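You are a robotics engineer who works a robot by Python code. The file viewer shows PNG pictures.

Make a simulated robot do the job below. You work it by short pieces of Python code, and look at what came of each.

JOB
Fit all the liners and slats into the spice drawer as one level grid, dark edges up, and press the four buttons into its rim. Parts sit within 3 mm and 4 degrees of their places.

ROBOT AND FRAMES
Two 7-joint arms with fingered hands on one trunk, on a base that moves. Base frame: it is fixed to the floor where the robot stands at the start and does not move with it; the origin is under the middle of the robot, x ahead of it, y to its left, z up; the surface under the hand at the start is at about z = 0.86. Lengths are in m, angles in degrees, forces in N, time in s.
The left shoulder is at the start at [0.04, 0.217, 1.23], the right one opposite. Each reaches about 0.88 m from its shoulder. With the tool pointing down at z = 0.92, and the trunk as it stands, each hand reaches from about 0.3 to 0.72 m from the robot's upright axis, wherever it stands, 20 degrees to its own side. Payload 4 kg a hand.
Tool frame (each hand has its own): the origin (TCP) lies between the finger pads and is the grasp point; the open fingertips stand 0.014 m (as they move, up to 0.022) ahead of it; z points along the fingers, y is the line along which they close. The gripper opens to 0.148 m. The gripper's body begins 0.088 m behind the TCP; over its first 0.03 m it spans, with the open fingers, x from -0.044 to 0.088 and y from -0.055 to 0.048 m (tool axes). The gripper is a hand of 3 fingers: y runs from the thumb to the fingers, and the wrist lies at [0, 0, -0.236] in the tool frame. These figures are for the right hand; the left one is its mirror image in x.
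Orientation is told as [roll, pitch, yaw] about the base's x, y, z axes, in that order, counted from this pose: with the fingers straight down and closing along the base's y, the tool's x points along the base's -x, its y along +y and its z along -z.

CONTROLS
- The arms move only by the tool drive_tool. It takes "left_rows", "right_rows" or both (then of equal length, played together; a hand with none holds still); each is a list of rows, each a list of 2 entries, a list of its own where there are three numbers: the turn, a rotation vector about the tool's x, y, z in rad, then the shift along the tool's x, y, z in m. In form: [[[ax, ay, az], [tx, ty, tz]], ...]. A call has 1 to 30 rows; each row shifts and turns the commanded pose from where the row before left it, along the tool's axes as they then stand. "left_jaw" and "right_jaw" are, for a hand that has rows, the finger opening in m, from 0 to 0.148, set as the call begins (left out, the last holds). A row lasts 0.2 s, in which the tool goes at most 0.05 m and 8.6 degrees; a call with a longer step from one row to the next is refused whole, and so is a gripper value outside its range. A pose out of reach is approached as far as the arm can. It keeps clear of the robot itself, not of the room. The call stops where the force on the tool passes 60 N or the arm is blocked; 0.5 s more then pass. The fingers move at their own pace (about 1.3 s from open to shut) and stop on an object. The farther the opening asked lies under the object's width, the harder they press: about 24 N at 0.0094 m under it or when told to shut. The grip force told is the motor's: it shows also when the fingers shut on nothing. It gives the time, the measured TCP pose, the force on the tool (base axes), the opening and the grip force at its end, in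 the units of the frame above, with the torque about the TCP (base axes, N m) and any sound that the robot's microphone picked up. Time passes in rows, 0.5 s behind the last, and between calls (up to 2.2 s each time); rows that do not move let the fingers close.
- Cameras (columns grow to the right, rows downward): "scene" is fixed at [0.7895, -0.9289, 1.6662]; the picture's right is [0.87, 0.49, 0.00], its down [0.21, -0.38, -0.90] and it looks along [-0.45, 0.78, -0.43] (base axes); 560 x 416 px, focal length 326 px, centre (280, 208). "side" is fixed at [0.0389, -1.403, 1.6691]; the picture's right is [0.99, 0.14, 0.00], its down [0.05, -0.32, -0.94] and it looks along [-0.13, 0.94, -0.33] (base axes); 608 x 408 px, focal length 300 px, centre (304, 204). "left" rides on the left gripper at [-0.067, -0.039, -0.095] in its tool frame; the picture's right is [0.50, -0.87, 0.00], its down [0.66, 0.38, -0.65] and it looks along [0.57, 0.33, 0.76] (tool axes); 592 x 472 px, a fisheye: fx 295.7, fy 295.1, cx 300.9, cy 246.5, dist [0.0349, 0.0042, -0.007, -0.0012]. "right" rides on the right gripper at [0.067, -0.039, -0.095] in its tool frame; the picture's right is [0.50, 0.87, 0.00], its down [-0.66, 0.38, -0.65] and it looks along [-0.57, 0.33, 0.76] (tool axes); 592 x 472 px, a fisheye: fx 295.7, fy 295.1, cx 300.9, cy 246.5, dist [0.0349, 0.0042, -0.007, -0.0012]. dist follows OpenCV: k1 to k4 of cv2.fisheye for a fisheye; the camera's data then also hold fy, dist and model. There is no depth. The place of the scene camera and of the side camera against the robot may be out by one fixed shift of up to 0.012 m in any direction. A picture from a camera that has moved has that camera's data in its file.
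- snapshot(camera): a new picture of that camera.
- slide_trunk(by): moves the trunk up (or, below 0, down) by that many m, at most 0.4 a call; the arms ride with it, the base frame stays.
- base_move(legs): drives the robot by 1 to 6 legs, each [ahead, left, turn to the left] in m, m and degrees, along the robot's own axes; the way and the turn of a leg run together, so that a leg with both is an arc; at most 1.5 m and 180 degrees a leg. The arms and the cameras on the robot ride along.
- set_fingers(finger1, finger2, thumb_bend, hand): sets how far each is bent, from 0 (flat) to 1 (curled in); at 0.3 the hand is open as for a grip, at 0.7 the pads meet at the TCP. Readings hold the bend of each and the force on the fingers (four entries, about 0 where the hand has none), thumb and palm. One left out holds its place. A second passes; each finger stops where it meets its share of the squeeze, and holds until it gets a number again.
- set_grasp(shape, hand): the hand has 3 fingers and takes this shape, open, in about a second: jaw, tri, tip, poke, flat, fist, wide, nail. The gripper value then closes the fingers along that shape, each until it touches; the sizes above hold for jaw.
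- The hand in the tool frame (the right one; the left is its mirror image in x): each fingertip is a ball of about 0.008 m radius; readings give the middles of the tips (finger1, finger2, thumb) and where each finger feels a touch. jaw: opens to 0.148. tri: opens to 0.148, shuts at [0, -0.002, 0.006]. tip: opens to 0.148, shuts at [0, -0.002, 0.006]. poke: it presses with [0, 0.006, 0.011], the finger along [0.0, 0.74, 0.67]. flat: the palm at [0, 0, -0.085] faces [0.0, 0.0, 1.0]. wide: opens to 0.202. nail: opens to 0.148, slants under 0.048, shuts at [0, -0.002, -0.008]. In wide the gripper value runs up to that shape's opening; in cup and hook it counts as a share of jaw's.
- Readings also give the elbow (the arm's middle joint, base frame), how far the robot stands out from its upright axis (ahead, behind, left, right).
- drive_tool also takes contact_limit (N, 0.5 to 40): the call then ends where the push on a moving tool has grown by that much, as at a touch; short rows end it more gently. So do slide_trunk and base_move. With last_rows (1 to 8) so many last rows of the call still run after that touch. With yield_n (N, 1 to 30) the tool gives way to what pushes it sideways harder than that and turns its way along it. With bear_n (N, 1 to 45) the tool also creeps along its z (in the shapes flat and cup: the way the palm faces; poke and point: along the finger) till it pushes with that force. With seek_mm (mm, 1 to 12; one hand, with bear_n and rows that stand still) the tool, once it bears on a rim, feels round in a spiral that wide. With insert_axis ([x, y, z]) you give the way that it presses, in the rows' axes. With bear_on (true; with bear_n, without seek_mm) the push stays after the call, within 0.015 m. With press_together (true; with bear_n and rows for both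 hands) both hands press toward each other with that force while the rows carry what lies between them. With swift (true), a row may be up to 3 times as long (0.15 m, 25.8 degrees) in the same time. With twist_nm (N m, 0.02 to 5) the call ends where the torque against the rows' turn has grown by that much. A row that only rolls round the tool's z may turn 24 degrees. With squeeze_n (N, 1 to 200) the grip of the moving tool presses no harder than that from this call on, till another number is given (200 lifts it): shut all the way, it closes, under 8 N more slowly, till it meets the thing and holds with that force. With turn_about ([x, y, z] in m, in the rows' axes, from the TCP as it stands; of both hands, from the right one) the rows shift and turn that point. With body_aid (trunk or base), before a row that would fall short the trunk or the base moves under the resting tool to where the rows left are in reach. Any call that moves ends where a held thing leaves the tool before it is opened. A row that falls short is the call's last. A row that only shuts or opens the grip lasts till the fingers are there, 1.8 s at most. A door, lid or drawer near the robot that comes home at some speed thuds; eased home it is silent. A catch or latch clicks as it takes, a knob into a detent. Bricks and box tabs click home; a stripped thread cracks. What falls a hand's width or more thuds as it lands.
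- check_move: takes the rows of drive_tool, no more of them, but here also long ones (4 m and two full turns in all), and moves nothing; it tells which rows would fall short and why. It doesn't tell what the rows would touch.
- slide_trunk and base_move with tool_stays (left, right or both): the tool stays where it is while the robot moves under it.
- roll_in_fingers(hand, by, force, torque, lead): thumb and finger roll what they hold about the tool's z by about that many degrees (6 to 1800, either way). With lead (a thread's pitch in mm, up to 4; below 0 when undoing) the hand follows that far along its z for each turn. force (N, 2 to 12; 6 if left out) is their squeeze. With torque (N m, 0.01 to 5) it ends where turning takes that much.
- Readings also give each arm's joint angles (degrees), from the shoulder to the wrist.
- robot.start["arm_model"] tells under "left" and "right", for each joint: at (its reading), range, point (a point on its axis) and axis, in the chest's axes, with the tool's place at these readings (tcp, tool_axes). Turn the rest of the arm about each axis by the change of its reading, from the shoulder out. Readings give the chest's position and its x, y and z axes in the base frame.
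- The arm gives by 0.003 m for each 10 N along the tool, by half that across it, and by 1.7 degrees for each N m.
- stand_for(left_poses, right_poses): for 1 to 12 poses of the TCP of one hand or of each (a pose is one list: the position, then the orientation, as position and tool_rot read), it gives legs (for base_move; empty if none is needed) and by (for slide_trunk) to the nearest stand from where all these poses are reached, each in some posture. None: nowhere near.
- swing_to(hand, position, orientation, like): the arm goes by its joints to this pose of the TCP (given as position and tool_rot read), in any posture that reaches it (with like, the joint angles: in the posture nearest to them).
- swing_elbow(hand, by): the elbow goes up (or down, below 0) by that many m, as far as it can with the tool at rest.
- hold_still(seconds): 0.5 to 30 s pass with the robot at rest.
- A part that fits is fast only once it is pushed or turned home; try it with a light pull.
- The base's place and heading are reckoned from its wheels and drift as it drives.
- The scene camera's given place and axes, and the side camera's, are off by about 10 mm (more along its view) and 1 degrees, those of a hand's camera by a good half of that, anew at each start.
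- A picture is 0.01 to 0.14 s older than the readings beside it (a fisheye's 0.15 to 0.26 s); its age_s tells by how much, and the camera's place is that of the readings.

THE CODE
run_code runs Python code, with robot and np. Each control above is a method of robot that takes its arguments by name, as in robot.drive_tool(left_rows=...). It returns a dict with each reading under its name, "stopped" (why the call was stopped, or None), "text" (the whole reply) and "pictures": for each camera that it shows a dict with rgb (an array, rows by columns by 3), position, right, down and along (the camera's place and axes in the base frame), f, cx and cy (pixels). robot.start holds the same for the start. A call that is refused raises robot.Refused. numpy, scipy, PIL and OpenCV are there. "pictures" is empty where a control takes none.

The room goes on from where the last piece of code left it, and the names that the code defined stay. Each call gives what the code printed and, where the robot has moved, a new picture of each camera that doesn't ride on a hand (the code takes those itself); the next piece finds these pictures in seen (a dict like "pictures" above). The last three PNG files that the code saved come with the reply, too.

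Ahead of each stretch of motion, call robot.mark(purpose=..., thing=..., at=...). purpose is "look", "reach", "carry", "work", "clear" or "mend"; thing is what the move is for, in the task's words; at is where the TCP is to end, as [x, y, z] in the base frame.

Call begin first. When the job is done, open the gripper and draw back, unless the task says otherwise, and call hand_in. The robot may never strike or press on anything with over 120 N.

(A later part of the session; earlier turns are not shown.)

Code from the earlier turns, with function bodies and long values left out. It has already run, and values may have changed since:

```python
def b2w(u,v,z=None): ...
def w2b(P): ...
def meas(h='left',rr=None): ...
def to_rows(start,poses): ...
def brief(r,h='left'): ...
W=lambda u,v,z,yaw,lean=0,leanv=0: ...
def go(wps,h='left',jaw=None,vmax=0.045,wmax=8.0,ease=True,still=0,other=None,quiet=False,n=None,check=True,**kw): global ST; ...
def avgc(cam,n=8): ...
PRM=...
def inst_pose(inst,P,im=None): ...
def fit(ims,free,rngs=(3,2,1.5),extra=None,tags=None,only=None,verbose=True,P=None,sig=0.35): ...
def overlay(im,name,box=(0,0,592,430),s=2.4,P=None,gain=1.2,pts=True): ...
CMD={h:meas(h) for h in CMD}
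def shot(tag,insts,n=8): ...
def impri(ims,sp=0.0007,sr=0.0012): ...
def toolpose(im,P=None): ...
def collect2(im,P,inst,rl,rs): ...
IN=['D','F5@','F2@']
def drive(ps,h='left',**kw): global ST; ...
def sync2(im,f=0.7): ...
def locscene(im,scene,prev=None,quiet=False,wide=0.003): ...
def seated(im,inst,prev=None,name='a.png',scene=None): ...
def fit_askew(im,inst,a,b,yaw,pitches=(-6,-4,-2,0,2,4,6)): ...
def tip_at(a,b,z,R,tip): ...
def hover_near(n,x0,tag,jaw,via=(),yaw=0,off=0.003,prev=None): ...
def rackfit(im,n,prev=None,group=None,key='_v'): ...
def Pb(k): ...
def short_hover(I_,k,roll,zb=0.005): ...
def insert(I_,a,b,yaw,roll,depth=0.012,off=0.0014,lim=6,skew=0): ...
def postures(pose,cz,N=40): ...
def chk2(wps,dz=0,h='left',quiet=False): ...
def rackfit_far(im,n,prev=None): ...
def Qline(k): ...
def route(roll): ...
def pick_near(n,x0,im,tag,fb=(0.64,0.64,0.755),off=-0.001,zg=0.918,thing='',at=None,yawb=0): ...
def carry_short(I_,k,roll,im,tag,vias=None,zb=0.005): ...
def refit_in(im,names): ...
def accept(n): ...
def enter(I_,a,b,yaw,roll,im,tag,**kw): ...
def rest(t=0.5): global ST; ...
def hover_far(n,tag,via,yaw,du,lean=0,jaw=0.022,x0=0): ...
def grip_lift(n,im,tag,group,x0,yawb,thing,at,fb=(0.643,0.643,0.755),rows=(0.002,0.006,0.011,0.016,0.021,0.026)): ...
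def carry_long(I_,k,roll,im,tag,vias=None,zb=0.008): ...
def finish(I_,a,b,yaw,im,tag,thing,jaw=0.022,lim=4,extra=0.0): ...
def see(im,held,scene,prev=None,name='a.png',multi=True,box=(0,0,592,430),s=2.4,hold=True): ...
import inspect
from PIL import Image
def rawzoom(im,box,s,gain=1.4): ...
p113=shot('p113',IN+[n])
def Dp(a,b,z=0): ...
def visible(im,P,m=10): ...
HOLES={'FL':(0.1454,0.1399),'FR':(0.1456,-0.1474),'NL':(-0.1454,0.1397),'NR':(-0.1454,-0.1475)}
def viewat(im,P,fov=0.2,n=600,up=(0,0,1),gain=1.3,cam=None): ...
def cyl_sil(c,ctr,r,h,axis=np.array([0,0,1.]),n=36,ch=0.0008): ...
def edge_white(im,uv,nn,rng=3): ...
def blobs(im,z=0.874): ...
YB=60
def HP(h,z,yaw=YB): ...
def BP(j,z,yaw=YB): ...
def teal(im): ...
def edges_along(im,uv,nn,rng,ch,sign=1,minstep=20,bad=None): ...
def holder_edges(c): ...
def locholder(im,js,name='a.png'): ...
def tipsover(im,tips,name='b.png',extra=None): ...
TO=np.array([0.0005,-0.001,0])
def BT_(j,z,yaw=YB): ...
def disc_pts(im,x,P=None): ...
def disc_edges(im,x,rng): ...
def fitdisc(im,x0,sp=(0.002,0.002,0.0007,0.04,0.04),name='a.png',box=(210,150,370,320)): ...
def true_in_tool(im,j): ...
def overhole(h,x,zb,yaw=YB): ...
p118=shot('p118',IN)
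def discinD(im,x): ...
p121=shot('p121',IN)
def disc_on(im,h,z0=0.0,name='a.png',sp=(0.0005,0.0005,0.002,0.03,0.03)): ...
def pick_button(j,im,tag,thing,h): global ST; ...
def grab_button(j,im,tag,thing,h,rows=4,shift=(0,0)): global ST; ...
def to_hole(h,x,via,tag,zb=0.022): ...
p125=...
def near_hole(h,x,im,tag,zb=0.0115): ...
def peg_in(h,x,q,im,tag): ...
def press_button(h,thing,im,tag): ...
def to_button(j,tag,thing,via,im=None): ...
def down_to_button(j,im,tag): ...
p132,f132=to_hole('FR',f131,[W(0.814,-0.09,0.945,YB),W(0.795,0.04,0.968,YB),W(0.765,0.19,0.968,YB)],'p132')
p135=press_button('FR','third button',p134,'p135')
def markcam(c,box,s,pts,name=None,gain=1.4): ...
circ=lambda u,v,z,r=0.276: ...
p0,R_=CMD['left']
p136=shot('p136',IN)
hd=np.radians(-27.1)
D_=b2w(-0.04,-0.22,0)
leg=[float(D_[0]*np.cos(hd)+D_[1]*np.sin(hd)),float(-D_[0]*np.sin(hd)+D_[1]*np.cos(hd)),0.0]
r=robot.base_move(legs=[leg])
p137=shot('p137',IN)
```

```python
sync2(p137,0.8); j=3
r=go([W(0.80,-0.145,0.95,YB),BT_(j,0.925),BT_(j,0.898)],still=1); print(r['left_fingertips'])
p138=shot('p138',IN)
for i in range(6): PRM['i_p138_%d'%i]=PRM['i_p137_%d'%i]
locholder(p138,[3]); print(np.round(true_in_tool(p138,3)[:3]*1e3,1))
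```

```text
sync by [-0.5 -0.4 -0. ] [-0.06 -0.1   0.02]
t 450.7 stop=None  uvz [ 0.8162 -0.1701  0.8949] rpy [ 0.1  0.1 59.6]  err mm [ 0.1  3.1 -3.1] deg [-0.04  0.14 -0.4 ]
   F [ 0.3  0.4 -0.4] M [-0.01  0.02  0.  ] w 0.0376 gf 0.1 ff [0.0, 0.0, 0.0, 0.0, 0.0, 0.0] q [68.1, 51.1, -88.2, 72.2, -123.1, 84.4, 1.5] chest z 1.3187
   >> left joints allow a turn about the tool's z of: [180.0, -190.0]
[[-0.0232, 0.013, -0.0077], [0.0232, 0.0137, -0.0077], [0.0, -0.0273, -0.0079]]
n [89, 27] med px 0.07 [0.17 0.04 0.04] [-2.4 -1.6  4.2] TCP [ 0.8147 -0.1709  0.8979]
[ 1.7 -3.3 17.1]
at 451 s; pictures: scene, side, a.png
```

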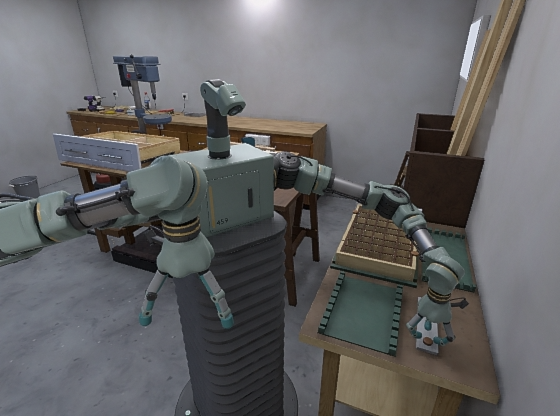

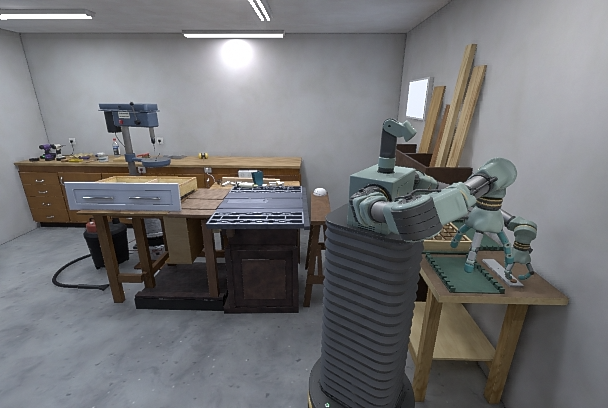

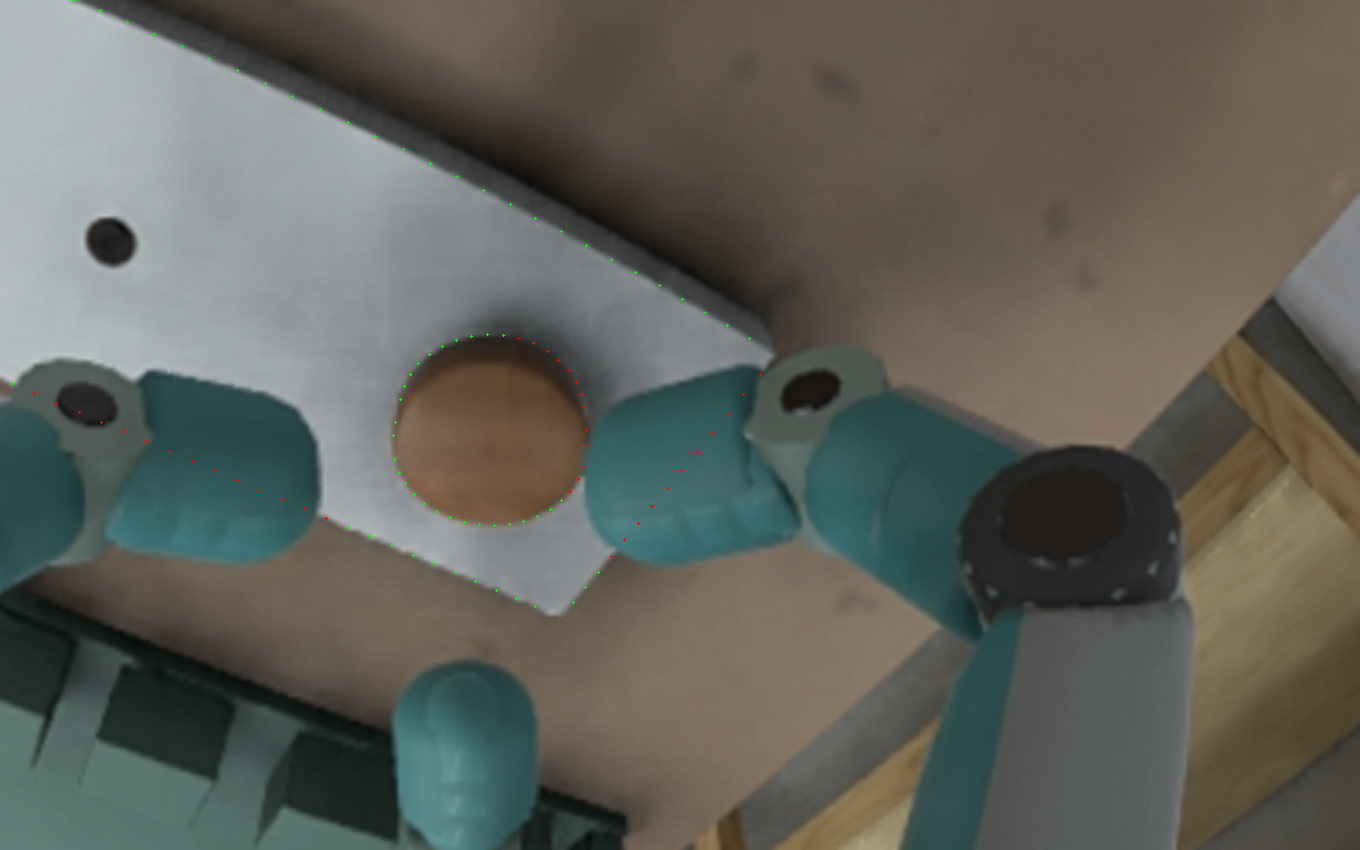

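```python
src=inspect.getsource(grab_button).replace("[[[0,0,0],[0,0,0]]]*3,left_jaw=0.0","[[[0,0,0],[0,0,0]]]*4,left_jaw=0.0"); exec(src)
p139,t_=down_to_button(3,p138,'p139')
e=t_[:2]-TO[:2]
if np.linalg.norm(e)<0.004:
    p140,f140=grab_button(3,p139,'p140','fourth button','NR',rows=5,shift=tuple(0.7*e) if np.linalg.norm(e)>0.0015 else (0,0))
```

```text
sync by [-1.2  2.  -0.1] [ 0.11  0.12 -0.28]
t 451.7 stop=None  uvz [ 0.8172 -0.1726  0.8728] rpy [ 0.1  0.  60.2]  err mm [ 1.1  0.5 -2.7] deg [0.05 0.09 0.2 ]
   F [ 0.  -0.6  0.1] M [0.02 0.01 0.01] w 0.0376 gf 0.0 ff [0.1, 0.0, 0.0, 0.1, 0.1, 0.1] q [65.8, 49.1, -87.8, 68.5, -122.6, 81.9, 1.3] chest z 1.3187
   >> left joints allow a turn about the tool's z of: [180.0, -190.0]
n [71, 23] med px 0.08 [0.1  0.08 0.01] [-2.  -0.3  3.8] TCP [ 0.8162 -0.1725  0.8763]
[ 1.1 -1.2 -4.5]
t 453.1 stop=None  uvz [ 0.8187 -0.1717  0.871 ] rpy [ 0.   0.  60.2]  err mm [ 2.6  1.4 -4.5] deg [0.  0.  0.2]
   F [-1.3  0.3  4.3] M [ 0.    0.03 -0.01] w 0.0386 gf 0.0 ff [2.0, 1.5, 0.1, 0.0, 0.4, 0.1] q [65.6, 48.9, -87.7, 68.0, -122.5, 81.6, 1.2] chest z 1.3187
   >> left joints allow a turn about the tool's z of: [170.0, -190.0]
[[-0.0232, 0.013, -0.0077], [0.0232, 0.0137, -0.0077], [0.0, -0.0273, -0.0079]] [[-0.0193, 0.011, -0.0014], [0.0182, 0.0118, 0.0005], [-0.0001, -0.0274, 0.0004]]
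t 454.7 stop=None  uvz [ 0.8188 -0.1722  0.8709] rpy [ 0.   0.  60.2]  err mm [ 2.7  0.9 -4.6] deg [0.  0.  0.2]
   F [ 0.9 -1.1  2. ] M [-0.03  0.02 -0.02] w 0.025 gf 5.1 ff [4.1, 2.6, 0.1, 0.1, 5.4, 0.0] q [65.6, 48.9, -87.7, 68.2, -122.6, 81.5, 1.3] chest z 1.3187
   >> left joints allow a turn about the tool's z of: [170.0, -190.0]
[0.69, 0.71, 0.56] [[-0.0169, 0.0104, -0.0084], [0.0156, 0.0086, -0.0087], [0.0, -0.0218, -0.0078]] [[-0.0121, 0.0069, -0.0085], [0.0097, 0.0059, -0.0094], [0.0004, -0.0166, -0.0072]]
t 456.0 stop=None  uvz [ 0.8193 -0.1735  0.8958] rpy [ 0.   0.  60.2]  err mm [ 3.2 -0.3 -3.3] deg [0.  0.  0.2]
   F [-0.9  1.1  0.4] M [0.   0.04 0.  ] w 0.0245 gf 5.2 ff [4.4, 2.3, 0.0, 0.1, 4.3, 0.0] q [68.3, 50.7, -88.2, 71.6, -123.0, 84.6, 1.6] chest z 1.3187
   >> left joints allow a turn about the tool's z of: [180.0, -190.0]
[0.69, 0.71, 0.56] [[-0.0168, 0.0103, -0.0078], [0.0152, 0.0082, -0.0083], [0.0, -0.0218, -0.0078]] [[-0.0122, 0.0053, -0.0084], [0.01, 0.0059, -0.0092], [-0.0011, -0.0151, -0.0074]]
disc in tool mm [ 0.9 -0.5 -8.7] tilt [0.  0.4] n 52 med px 0.18
at 456 s; pictures: scene, side, b.png, a.png
```

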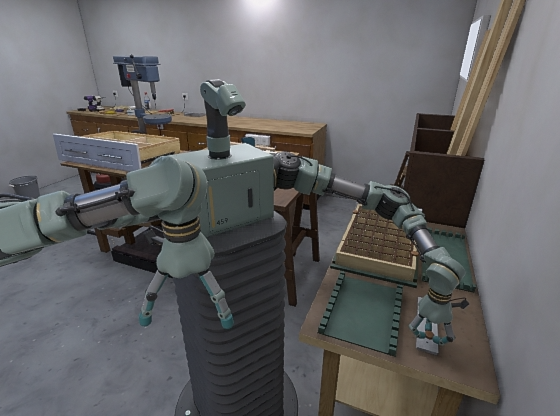

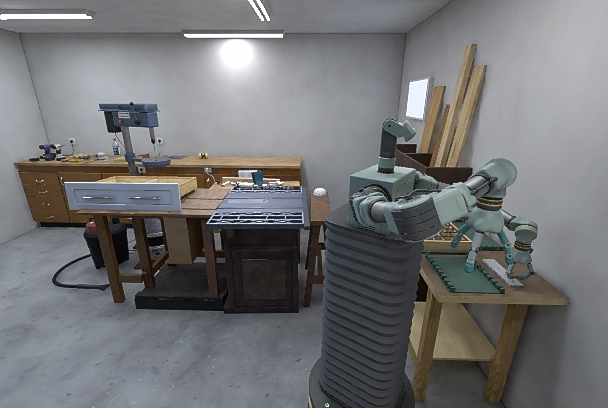

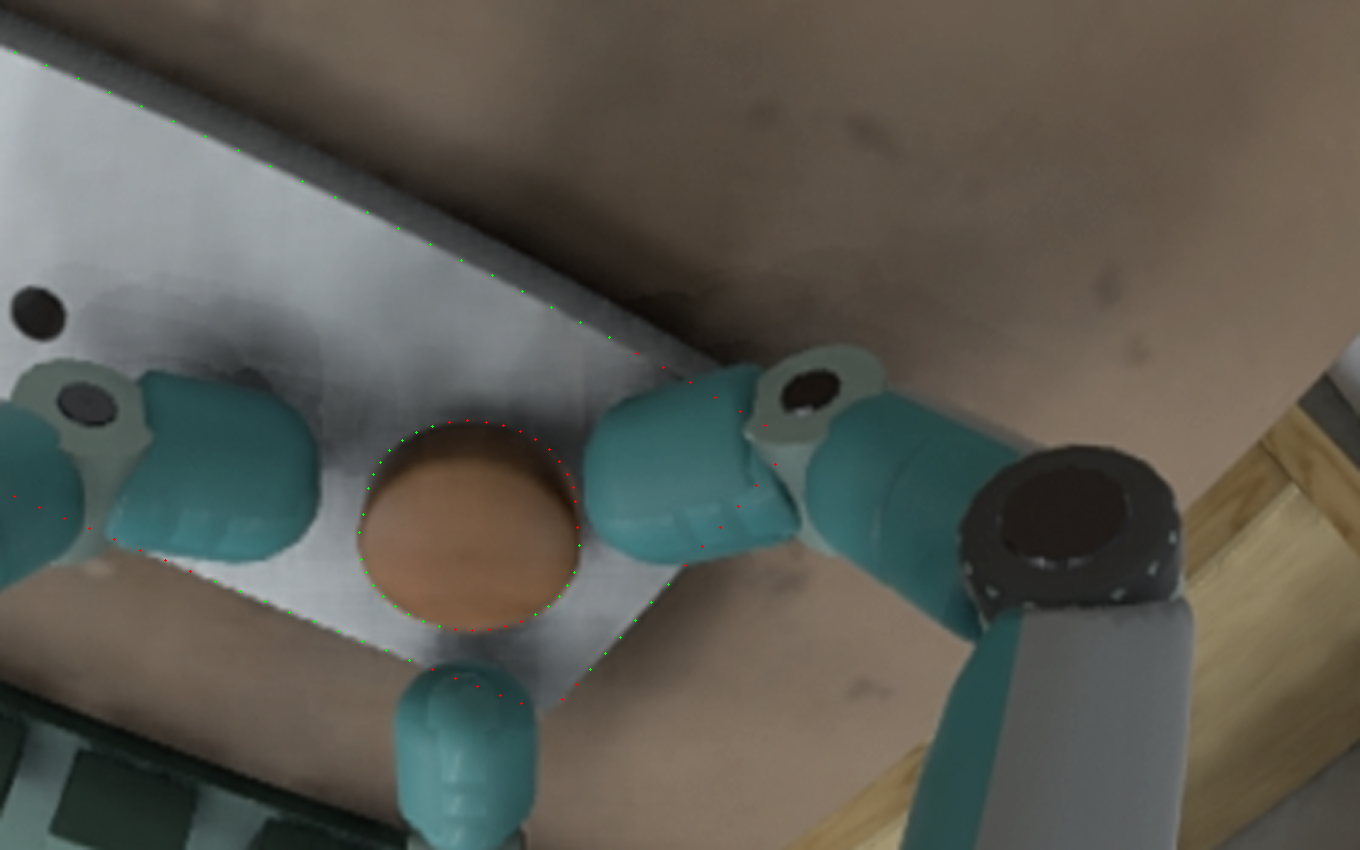

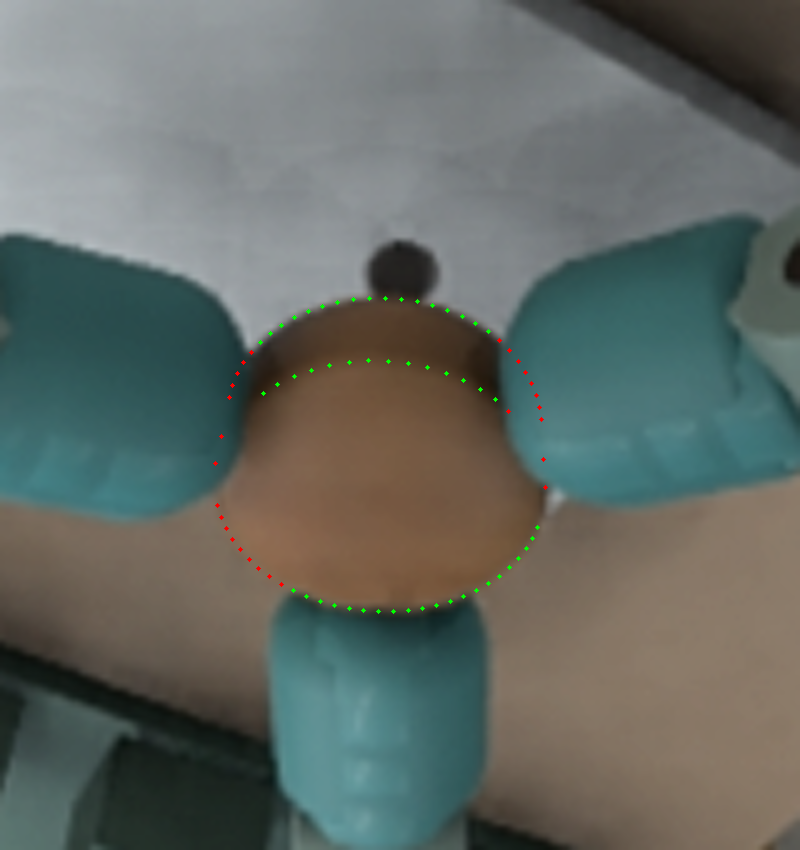

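```python
p141,f141=to_hole('NR',f140,[W(0.805,-0.15,0.94,YB),W(0.735,-0.03,0.968,YB),W(0.60,0.14,0.975,YB),W(0.495,0.208,0.972,YB)],'p141',zb=0.024)
```

```text
t 459.9 stop=None  uvz [0.4702 0.2191 0.9546] rpy [ 0.   0.  60.2]  err mm [ 1.3 -0.2 -2.7] deg [0.   0.   0.51]
   F [ 0.4 -0.  -0.5] M [0. 0. 0.] w 0.0245 gf 5.3 ff [4.0, 1.9, 0.1, 0.0, 4.7, 0.1] q [63.7, 129.5, -117.0, 127.4, -120.8, 49.5, -7.5] chest z 1.3193
   >> left joints allow a turn about the tool's z of: [240.0, -210.0]
[0.69, 0.7, 0.56] [[-0.0168, 0.0103, -0.0078], [0.016, 0.0074, -0.0091], [0.0, -0.0218, -0.0078]] [[-0.0122, 0.0058, -0.0083], [0.0095, 0.0046, -0.0093], [-0.0012, -0.0159, -0.008]]
p141 scene scores [303, 301] med 0.26
i_p141_0=0.02(0.05)  i_p141_1=-0.04(0.08)  i_p141_2=0.02(0.03)  i_p141_3=-1.01(0.08)  i_p141_4=-1.60(0.06)  i_p141_5=1.40(0.11)
disc in tool mm [ 0.9 -0.4 -8.1] tilt [-0.2  1.8] n 60 med px 0.18
underside middle in drawer mm [-145.2 -148.8   21.4] axis [1.  1.5]
(-0.1454, -0.1475)
at 460 s; pictures: scene, side, b.png, a.png
```

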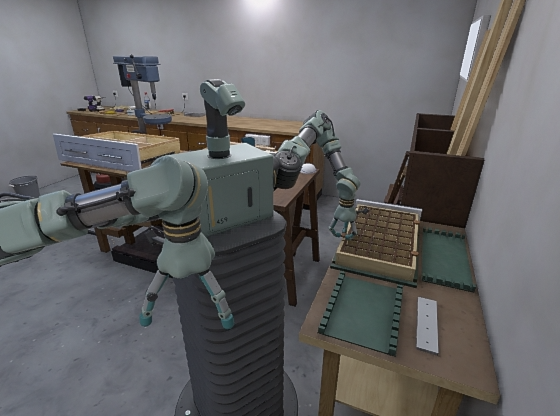

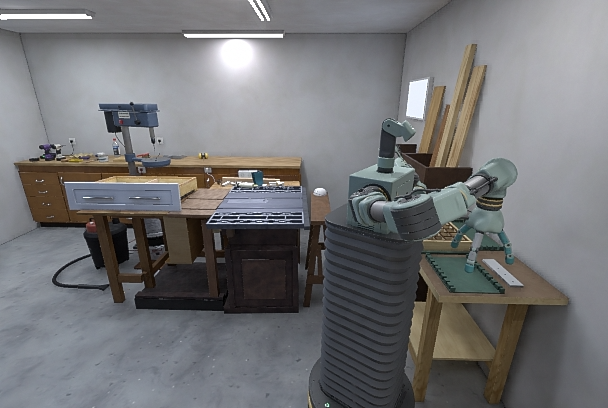

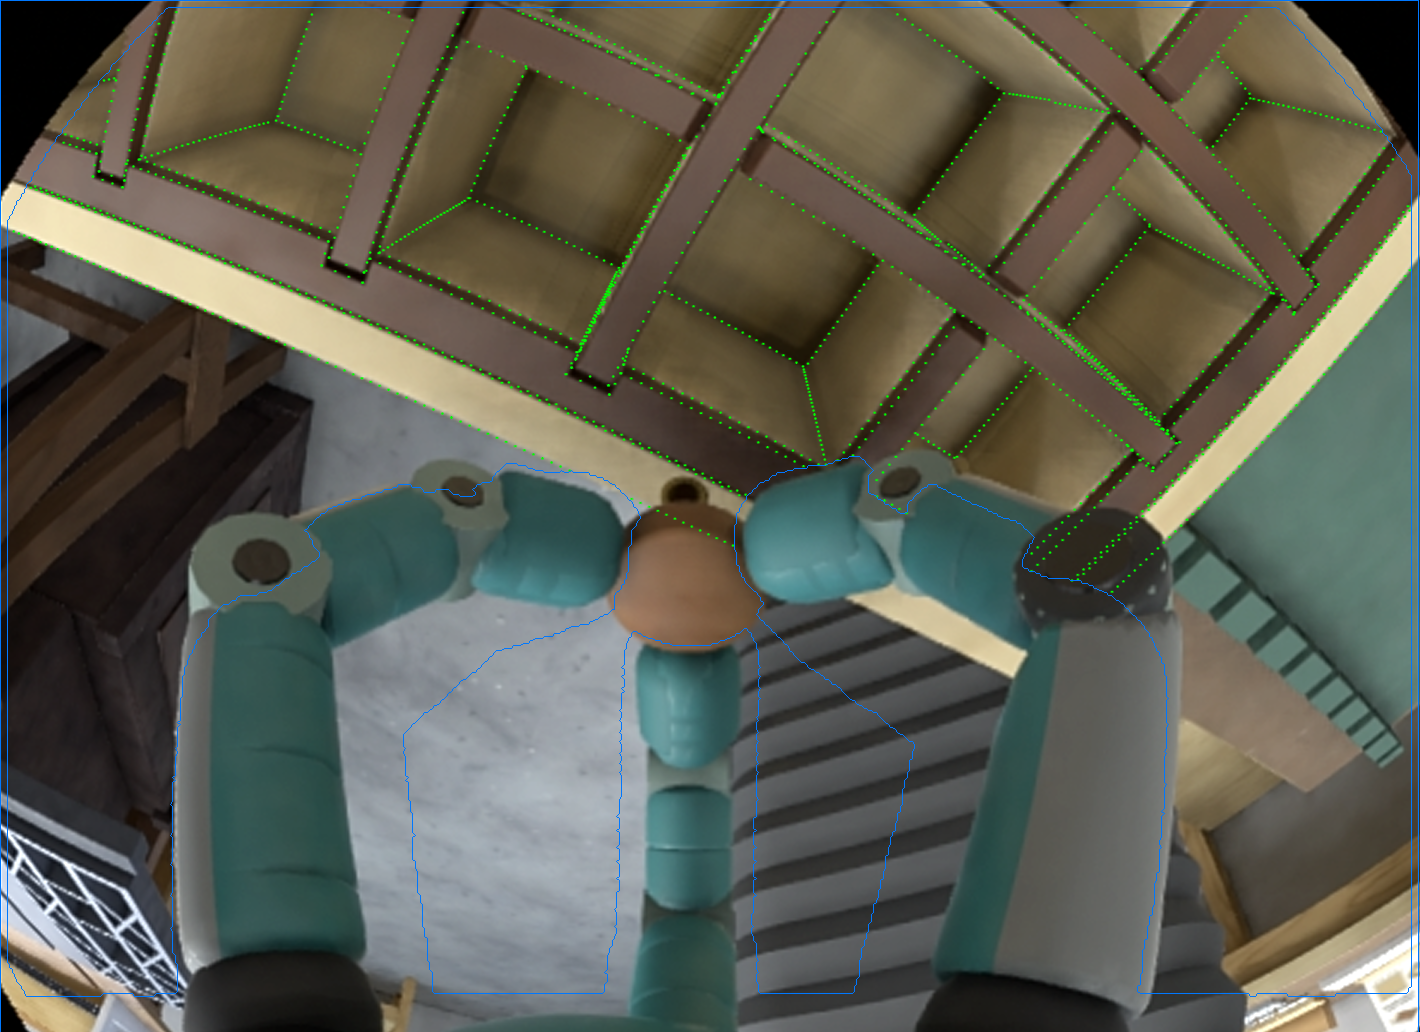

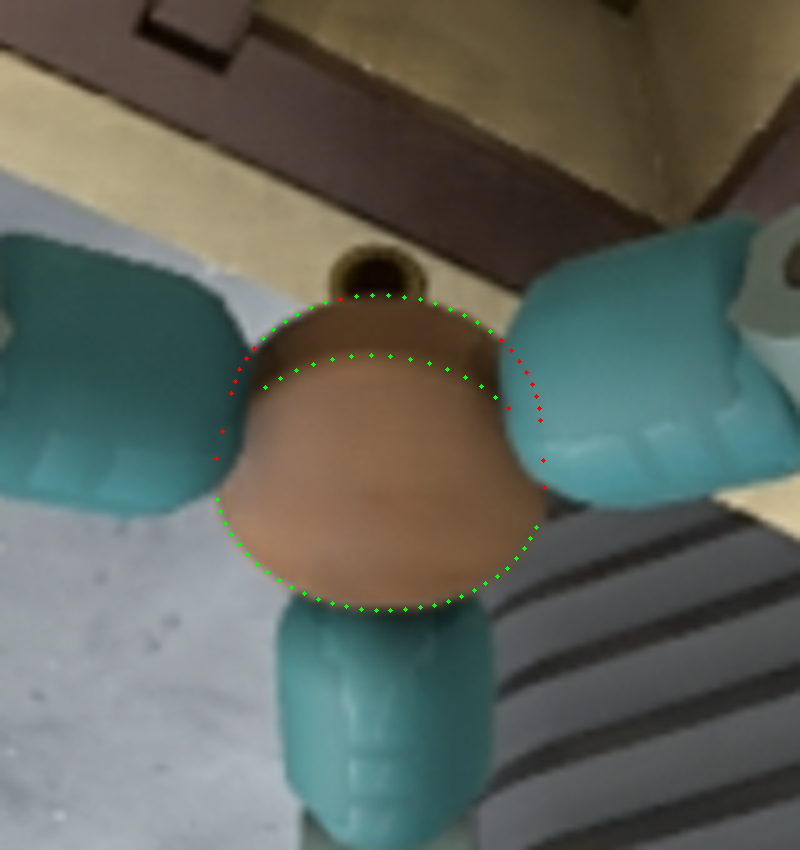

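```python
p142,f142,q142=near_hole('NR',f141,p141,'p142')
if np.linalg.norm(q142[:2]-HOLES['NR'])<0.0018:
    q_=q142.copy(); q_[2]=min(q_[2],0.012)
    p143,f143,q143=peg_in('NR',f142,q_,p142,'p143')
```

```text
sync by [ 0.4 -1.  -1.9] [-0.02  0.01  0.39]
t 461.1 stop=None  uvz [0.4686 0.2206 0.9433] rpy [ 0.1  0.2 59.6]  err mm [-0.4  1.3 -2.1] deg [-0.12  0.19 -0.09]
   F [-0.2 -0.1 -0.6] M [ 0.01 -0.02 -0.04] w 0.0245 gf 5.1 ff [4.1, 1.6, 0.0, 0.0, 4.9, 0.0] q [64.8, 128.4, -119.3, 126.5, -122.2, 48.4, -6.5] chest z 1.3193
   >> left joints allow a turn about the tool's z of: [240.0, -210.0]
p142 scene scores [297, 297, 297] med 0.29
i_p142_0=0.18(0.04)  i_p142_1=-0.01(0.07)  i_p142_2=0.07(0.03)  i_p142_3=-0.78(0.07)  i_p142_4=-1.74(0.06)  i_p142_5=1.39(0.10)
disc in tool mm [ 0.8 -0.6 -8.3] tilt [-0.6  1.5] n 60 med px 0.28
underside middle in drawer mm [-145.6 -147.9   10.9] axis [ 0.1 -0. ]
t 462.5 stop=None  uvz [0.4692 0.22   0.9335] rpy [ 0.2  0.2 59.6]  err mm [ 0.1  0.4 -1.2] deg [-0.07  0.27 -0.09]
   F [ 0.3 -1.1 -0.7] M [ 0.    0.   -0.02] w 0.0246 gf 3.4 ff [3.5, 1.1, 0.0, 0.0, 3.9, 0.0] q [66.0, 127.2, -121.6, 125.5, -123.5, 47.5, -5.3] chest z 1.3193
   >> left joints allow a turn about the tool's z of: [240.0, -210.0]
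[0.69, 0.7, 0.56] [[-0.0168, 0.0103, -0.0078], [0.0159, 0.0094, -0.0078], [0.0002, -0.0212, -0.0087]] [[-0.0113, 0.006, -0.0085], [0.0095, 0.0059, -0.0081], [-0.0008, -0.0153, -0.0091]]
p143 scene scores [282, 281, 281] med 0.31
i_p143_0=0.04(0.04)  i_p143_1=-0.14(0.07)  i_p143_2=-0.02(0.03)  i_p143_3=-1.71(0.05)  i_p143_4=-1.31(0.05)  i_p143_5=2.35(0.10)
disc in tool mm [ 0.9  0.1 -8.1] tilt [2. 1.] n 53 med px 0.20
underside middle in drawer mm [-146.2 -147.7    1.3] axis [-1.1  1.9]
at 463 s; pictures: scene, side, a.png
```

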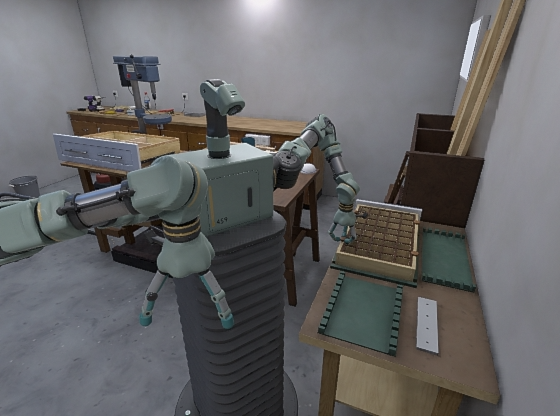

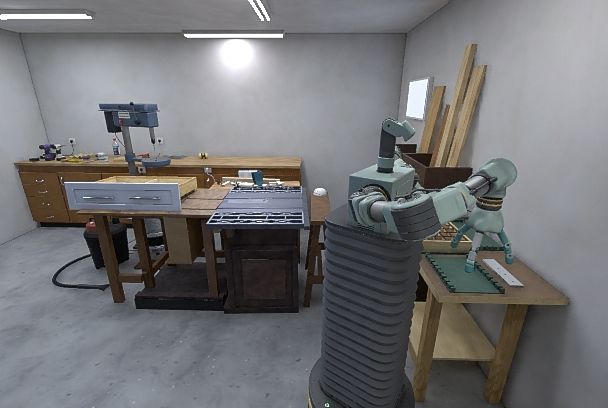

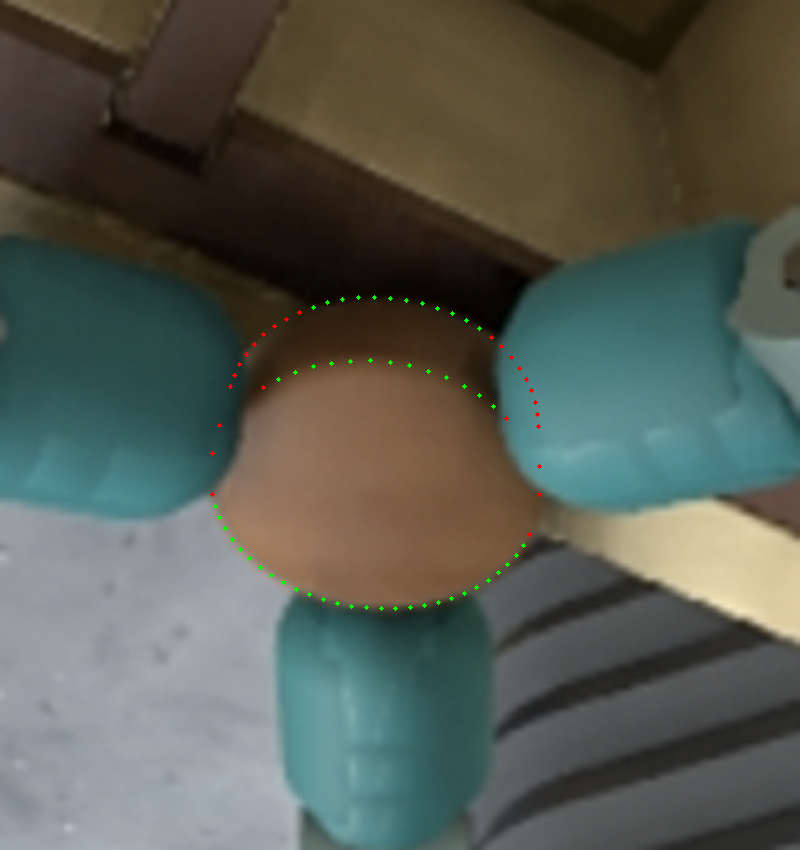

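```python
p144=press_button('NR','fourth button',p143,'p144')
```

```text
t 464.7 stop=None  uvz [0.4684 0.2216 0.9473] rpy [ 0.1  0.2 59.6]  err mm [-0.7  2.  -1.9] deg [-0.12  0.19 -0.09]
   F [ 0.1 -0.2  1.1] M [0.   0.04 0.  ] w 0.0335 gf 0.0 ff [0.1, 0.1, 0.0, 0.0, 0.1, 0.1] q [65.3, 129.0, -118.9, 126.6, -121.8, 49.5, -7.8] chest z 1.3202
   >> left joints allow a turn about the tool's z of: [240.0, -210.0]
[[-0.0211, 0.0132, -0.0085], [0.0208, 0.0121, -0.0079], [0.0008, -0.0249, -0.008]] None
disc in tool mm [ 0.4 -0.6  6.3] tilt [1.  1.1] n 67 med px 0.19
underside middle in drawer mm [-145.5 -147.6   -0.4] axis [-0.1  1.5]
t 468.6 stop=stopped in row 11 (left hand): the force on the tool changed by as much as was asked; the commanded pose now lies on the row's line, as far along as the tool got  uvz [0.4697 0.2217 0.9432] rpy [ 0.2  0.2 59.6]  err mm [ 0.6  2.1 12. ] deg [-0.07  0.27 -0.09]
   F [-0.1  0.8  3.8] M [ 0.02 -0.01  0.  ] w 0.0 gf 24.1 ff [0.0, 0.0, 0.1, 0.0, 0.0, 0.0] q [65.6, 128.4, -119.8, 126.1, -122.2, 48.9, -7.2] chest z 1.3201
   >> left joints allow a turn about the tool's z of: [240.0, -210.0]
   >> heard: snap
   >> stopped in row 11 (left hand): the force on the tool changed by as much as was asked; the commanded pose now lies on the row's line, as far along as the tool got
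[0.75, 0.76, 0.64] [[-0.0058, 0.0029, -0.007], [0.0046, 0.0029, -0.0085], [-0.0002, -0.0063, -0.009]]
[0.4685 0.2198 0.9438]
at 469 s; pictures: scene, side, b.png, a.png
```

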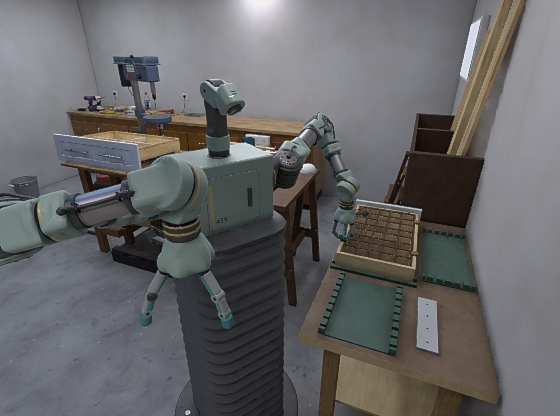

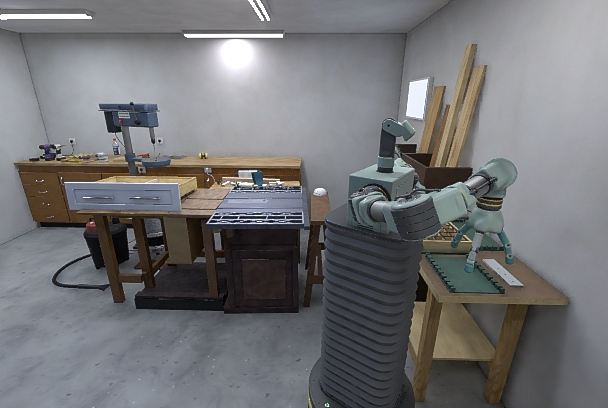

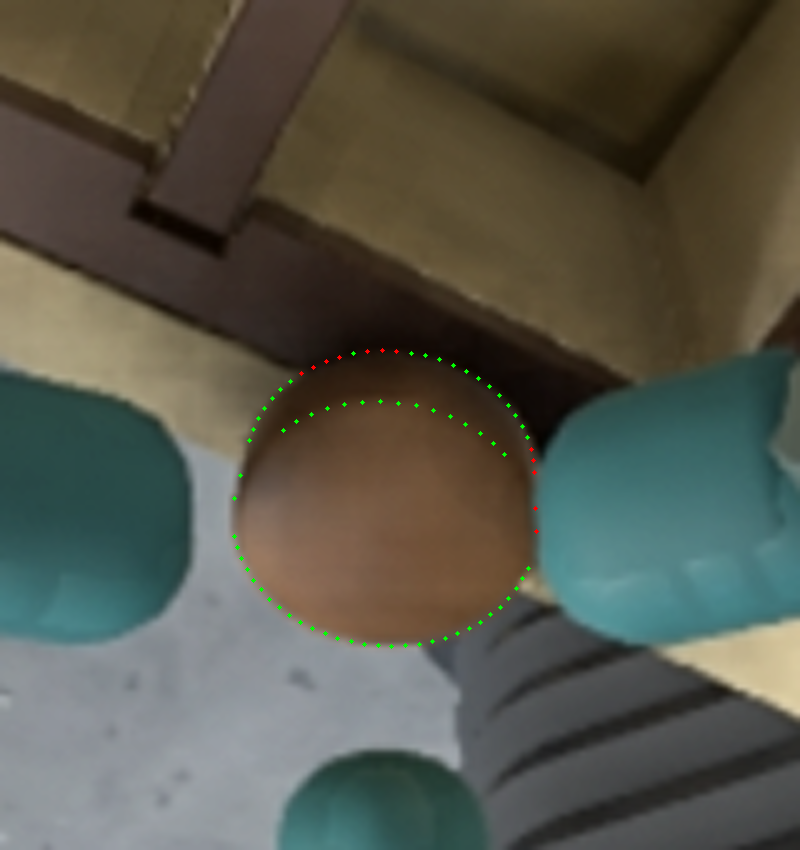

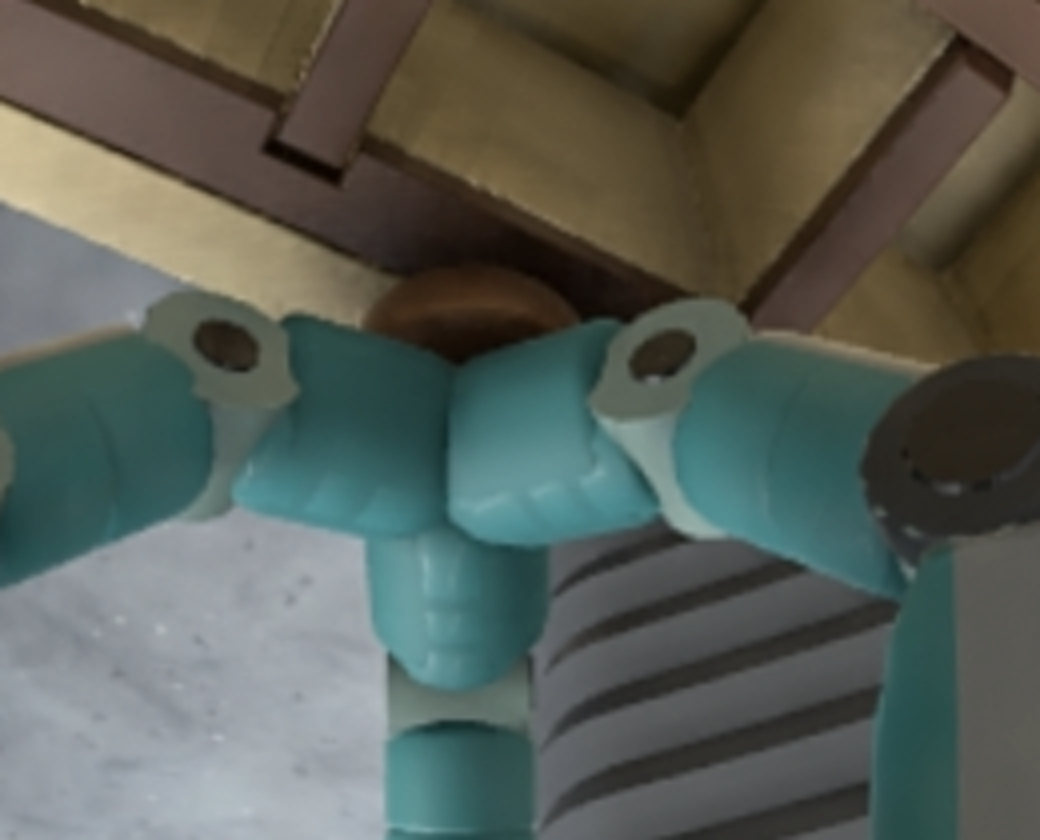

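```python
p0,R_=CMD['left']; end=W(0.635,0.02,1.06,-30)
robot.mark(purpose='clear',thing='spice drawer',at=[float(x) for x in end[0]])
wps=[(p0+b2w(0.004,0,0.045),R_),W(0.55,0.16,1.025,25),end]
r=go(wps,jaw=0.148,still=1)
p145=shot('p145',IN); locscene(p145,IN); overlay(p145,'b.png',gain=1.3); Image.fromarray(rawzoom(p145,(0,0,592,472),2.4,1.3)).save('a.png')
```

```text
t 472.0 stop=None  uvz [0.6353 0.0195 1.0587] rpy [ -0.3  -0.2 -30.4]  err mm [ 0.3 -0.5 -1.3] deg [-0.36 -0.02 -0.4 ]
   F [-0.  -0.3  0.3] M [ 0.01 -0.   -0.02] w 0.1478 gf 0.0 ff [0.1, 0.1, 0.1, 0.0, 0.1, 0.0] q [36.7, 101.0, -49.5, 128.8, -116.8, 88.7, -81.2] chest z 1.3183
   >> left joints allow a turn about the tool's z of: [90.0, -250.0]
p145 scene scores [342, 342] med 0.15
i_p145_0=0.07(0.06)  i_p145_1=-0.09(0.08)  i_p145_2=0.04(0.06)  i_p145_3=-2.68(0.50)  i_p145_4=-4.31(0.23)  i_p145_5=0.94(0.48)
at 472 s; pictures: scene, side, b.png, a.png
```

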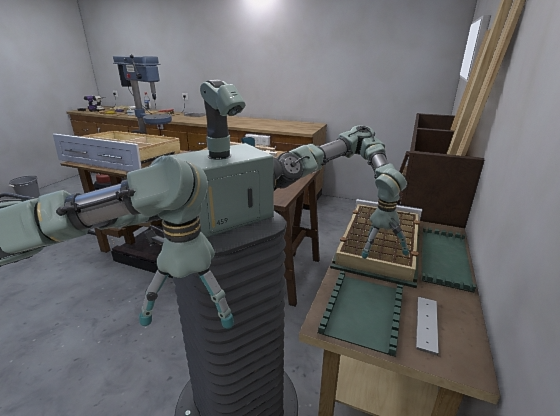

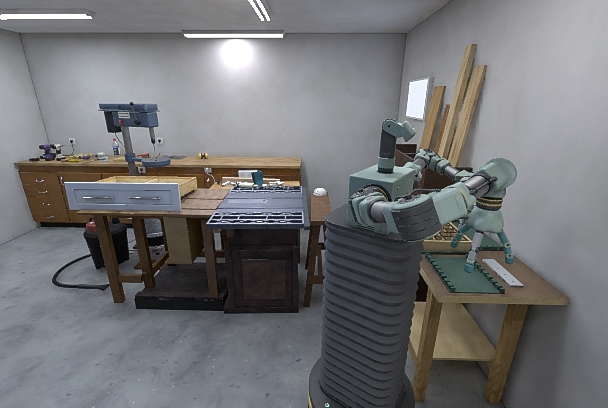

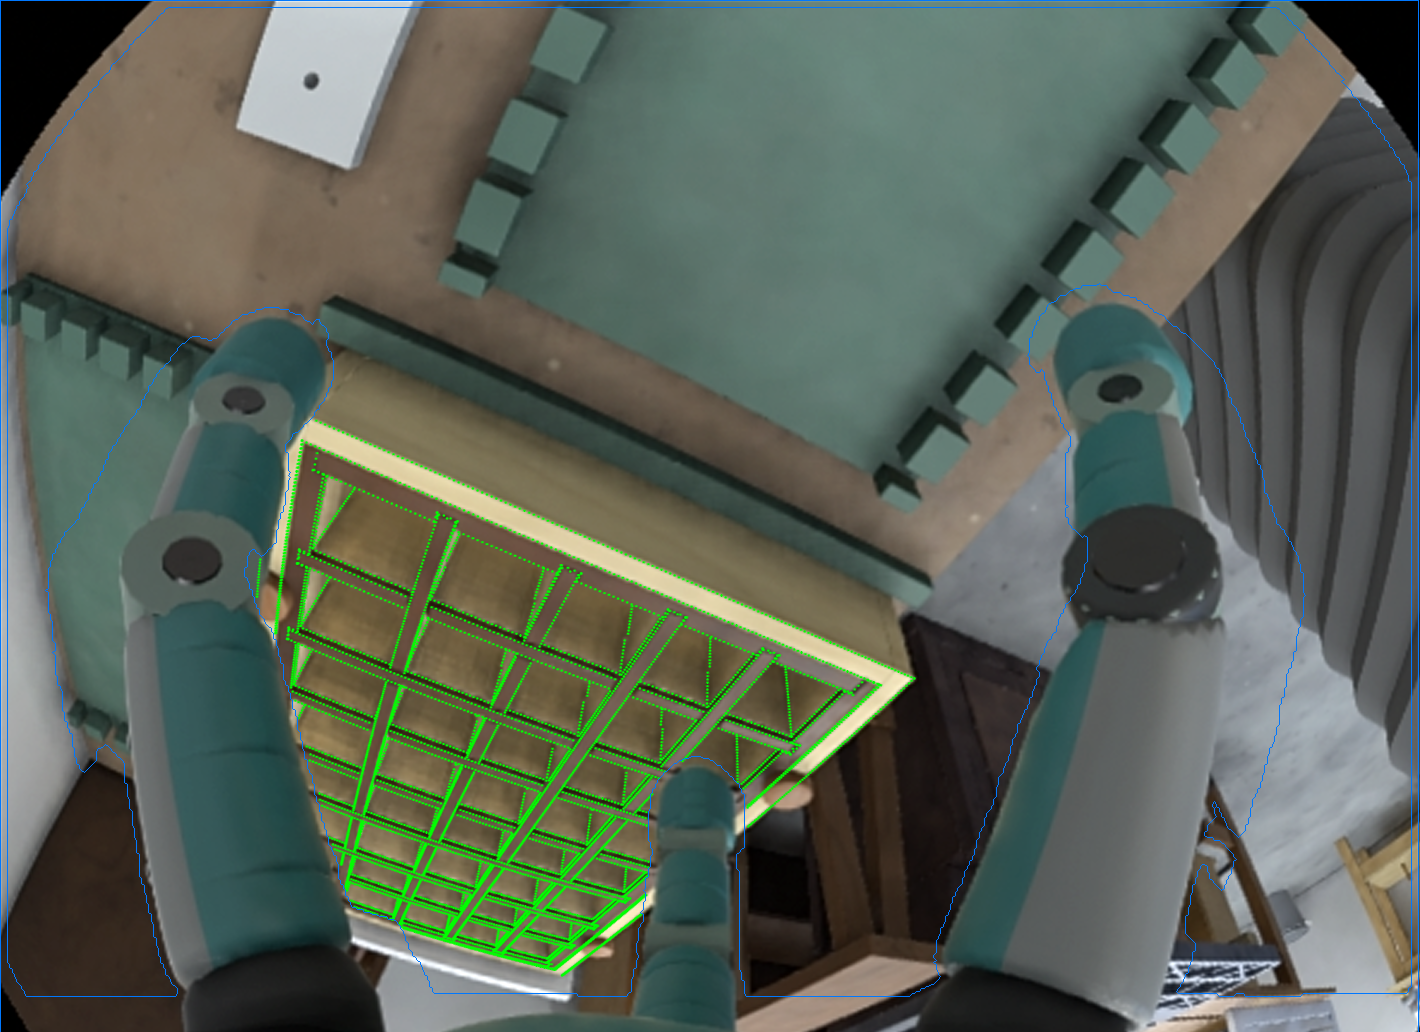

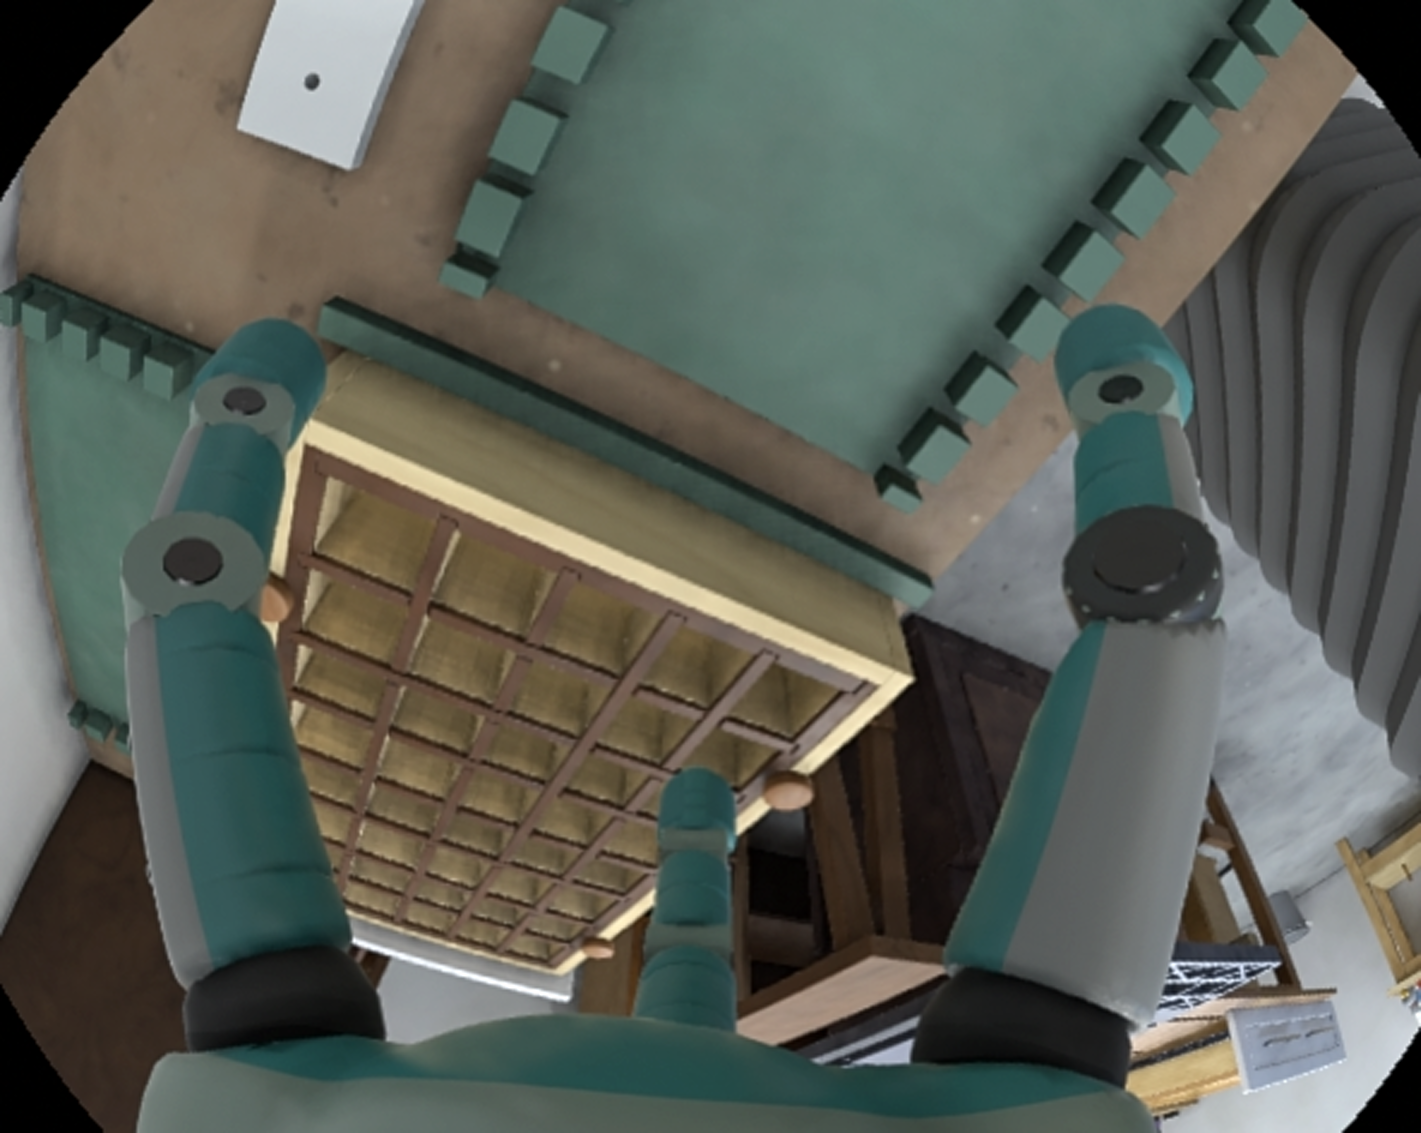

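```python
ims=[p113,p118,p121,p125,p132,p136,p137,p141,p145]
P=dict(PRM); fr=impri(ims,0.003,0.004); names=[n for n in IN if n!='D']
for n in names: fr.update({n+'_u':0.001,n+'_v':0.001,n+'_dz':0.003,n+'_pitch':0.7,n+'_yaw':0.2})
sd=fit(ims,fr,rngs=(3,2,1.5),only=IN,verbose=False,P=P)
o,RD_=inst_pose('D',P)
for n in names:
    q,Rn=inst_pose(n,P); d=RD_.T@(q-o)
    print('%s a %.1f b %.1f top %.1f mm  pitch %.2f yaw %.2f'%(n,*d*1e3,P[n+'_pitch'],(P[n+'_yaw']-P['D_yaw']+45)%90-45))
sc=avgc('scene')
tiles=[viewat(None,HP(h,0.005)[0],0.10,350,cam=sc,gain=1.3) for h in('FL','FR','NL','NR')]
t2=[viewat(p145,HP(h,0.005)[0],0.07,350,gain=1.3) for h in('FL','FR','NL','NR')]
Image.fromarray(np.vstack([np.hstack(tiles),np.hstack(t2)])).save('a.png')
Image.fromarray(viewat(None,Dp(0,0,0),0.55,1000,cam=sc,gain=1.3)).save('b.png')
```

```text
F5@ a 133.3 b 0.2 top -1.1 mm  pitch 0.02 yaw 0.01
F2@ a -133.8 b -0.2 top -0.8 mm  pitch 0.00 yaw 0.03
N3@ a 0.5 b -233.0 top -0.7 mm  pitch 0.03 yaw -0.00
N7@ a 0.3 b 233.4 top -0.9 mm  pitch -0.06 yaw 0.10
N4@ a 1.0 b -8.3 top -0.9 mm  pitch 0.02 yaw -0.02
F6@ a 16.4 b 0.0 top -0.8 mm  pitch -0.02 yaw -0.01
N6@ a 1.0 b 167.7 top -0.9 mm  pitch 0.02 yaw -0.04
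N2@ a 1.1 b -175.5 top -0.6 mm  pitch 0.03 yaw -0.08
F4@ a -81.3 b 0.2 top -0.8 mm  pitch -0.01 yaw 0.03
N9@ a 1.3 b -67.7 top -1.2 mm  pitch 0.20 yaw -0.02
F3@ a 72.2 b -0.4 top -0.8 mm  pitch -0.01 yaw -0.00
N5@ a 0.7 b 111.3 top -0.6 mm  pitch 0.02 yaw 0.01
N1@ a 1.3 b -119.3 top -0.7 mm  pitch 0.08 yaw -0.04
F1@ a -33.6 b -0.0 top -0.8 mm  pitch 0.01 yaw 0.03
N8@ a 0.6 b 45.9 top -0.7 mm  pitch 0.01 yaw 0.12
at 472 s; pictures: a.png, b.png
```

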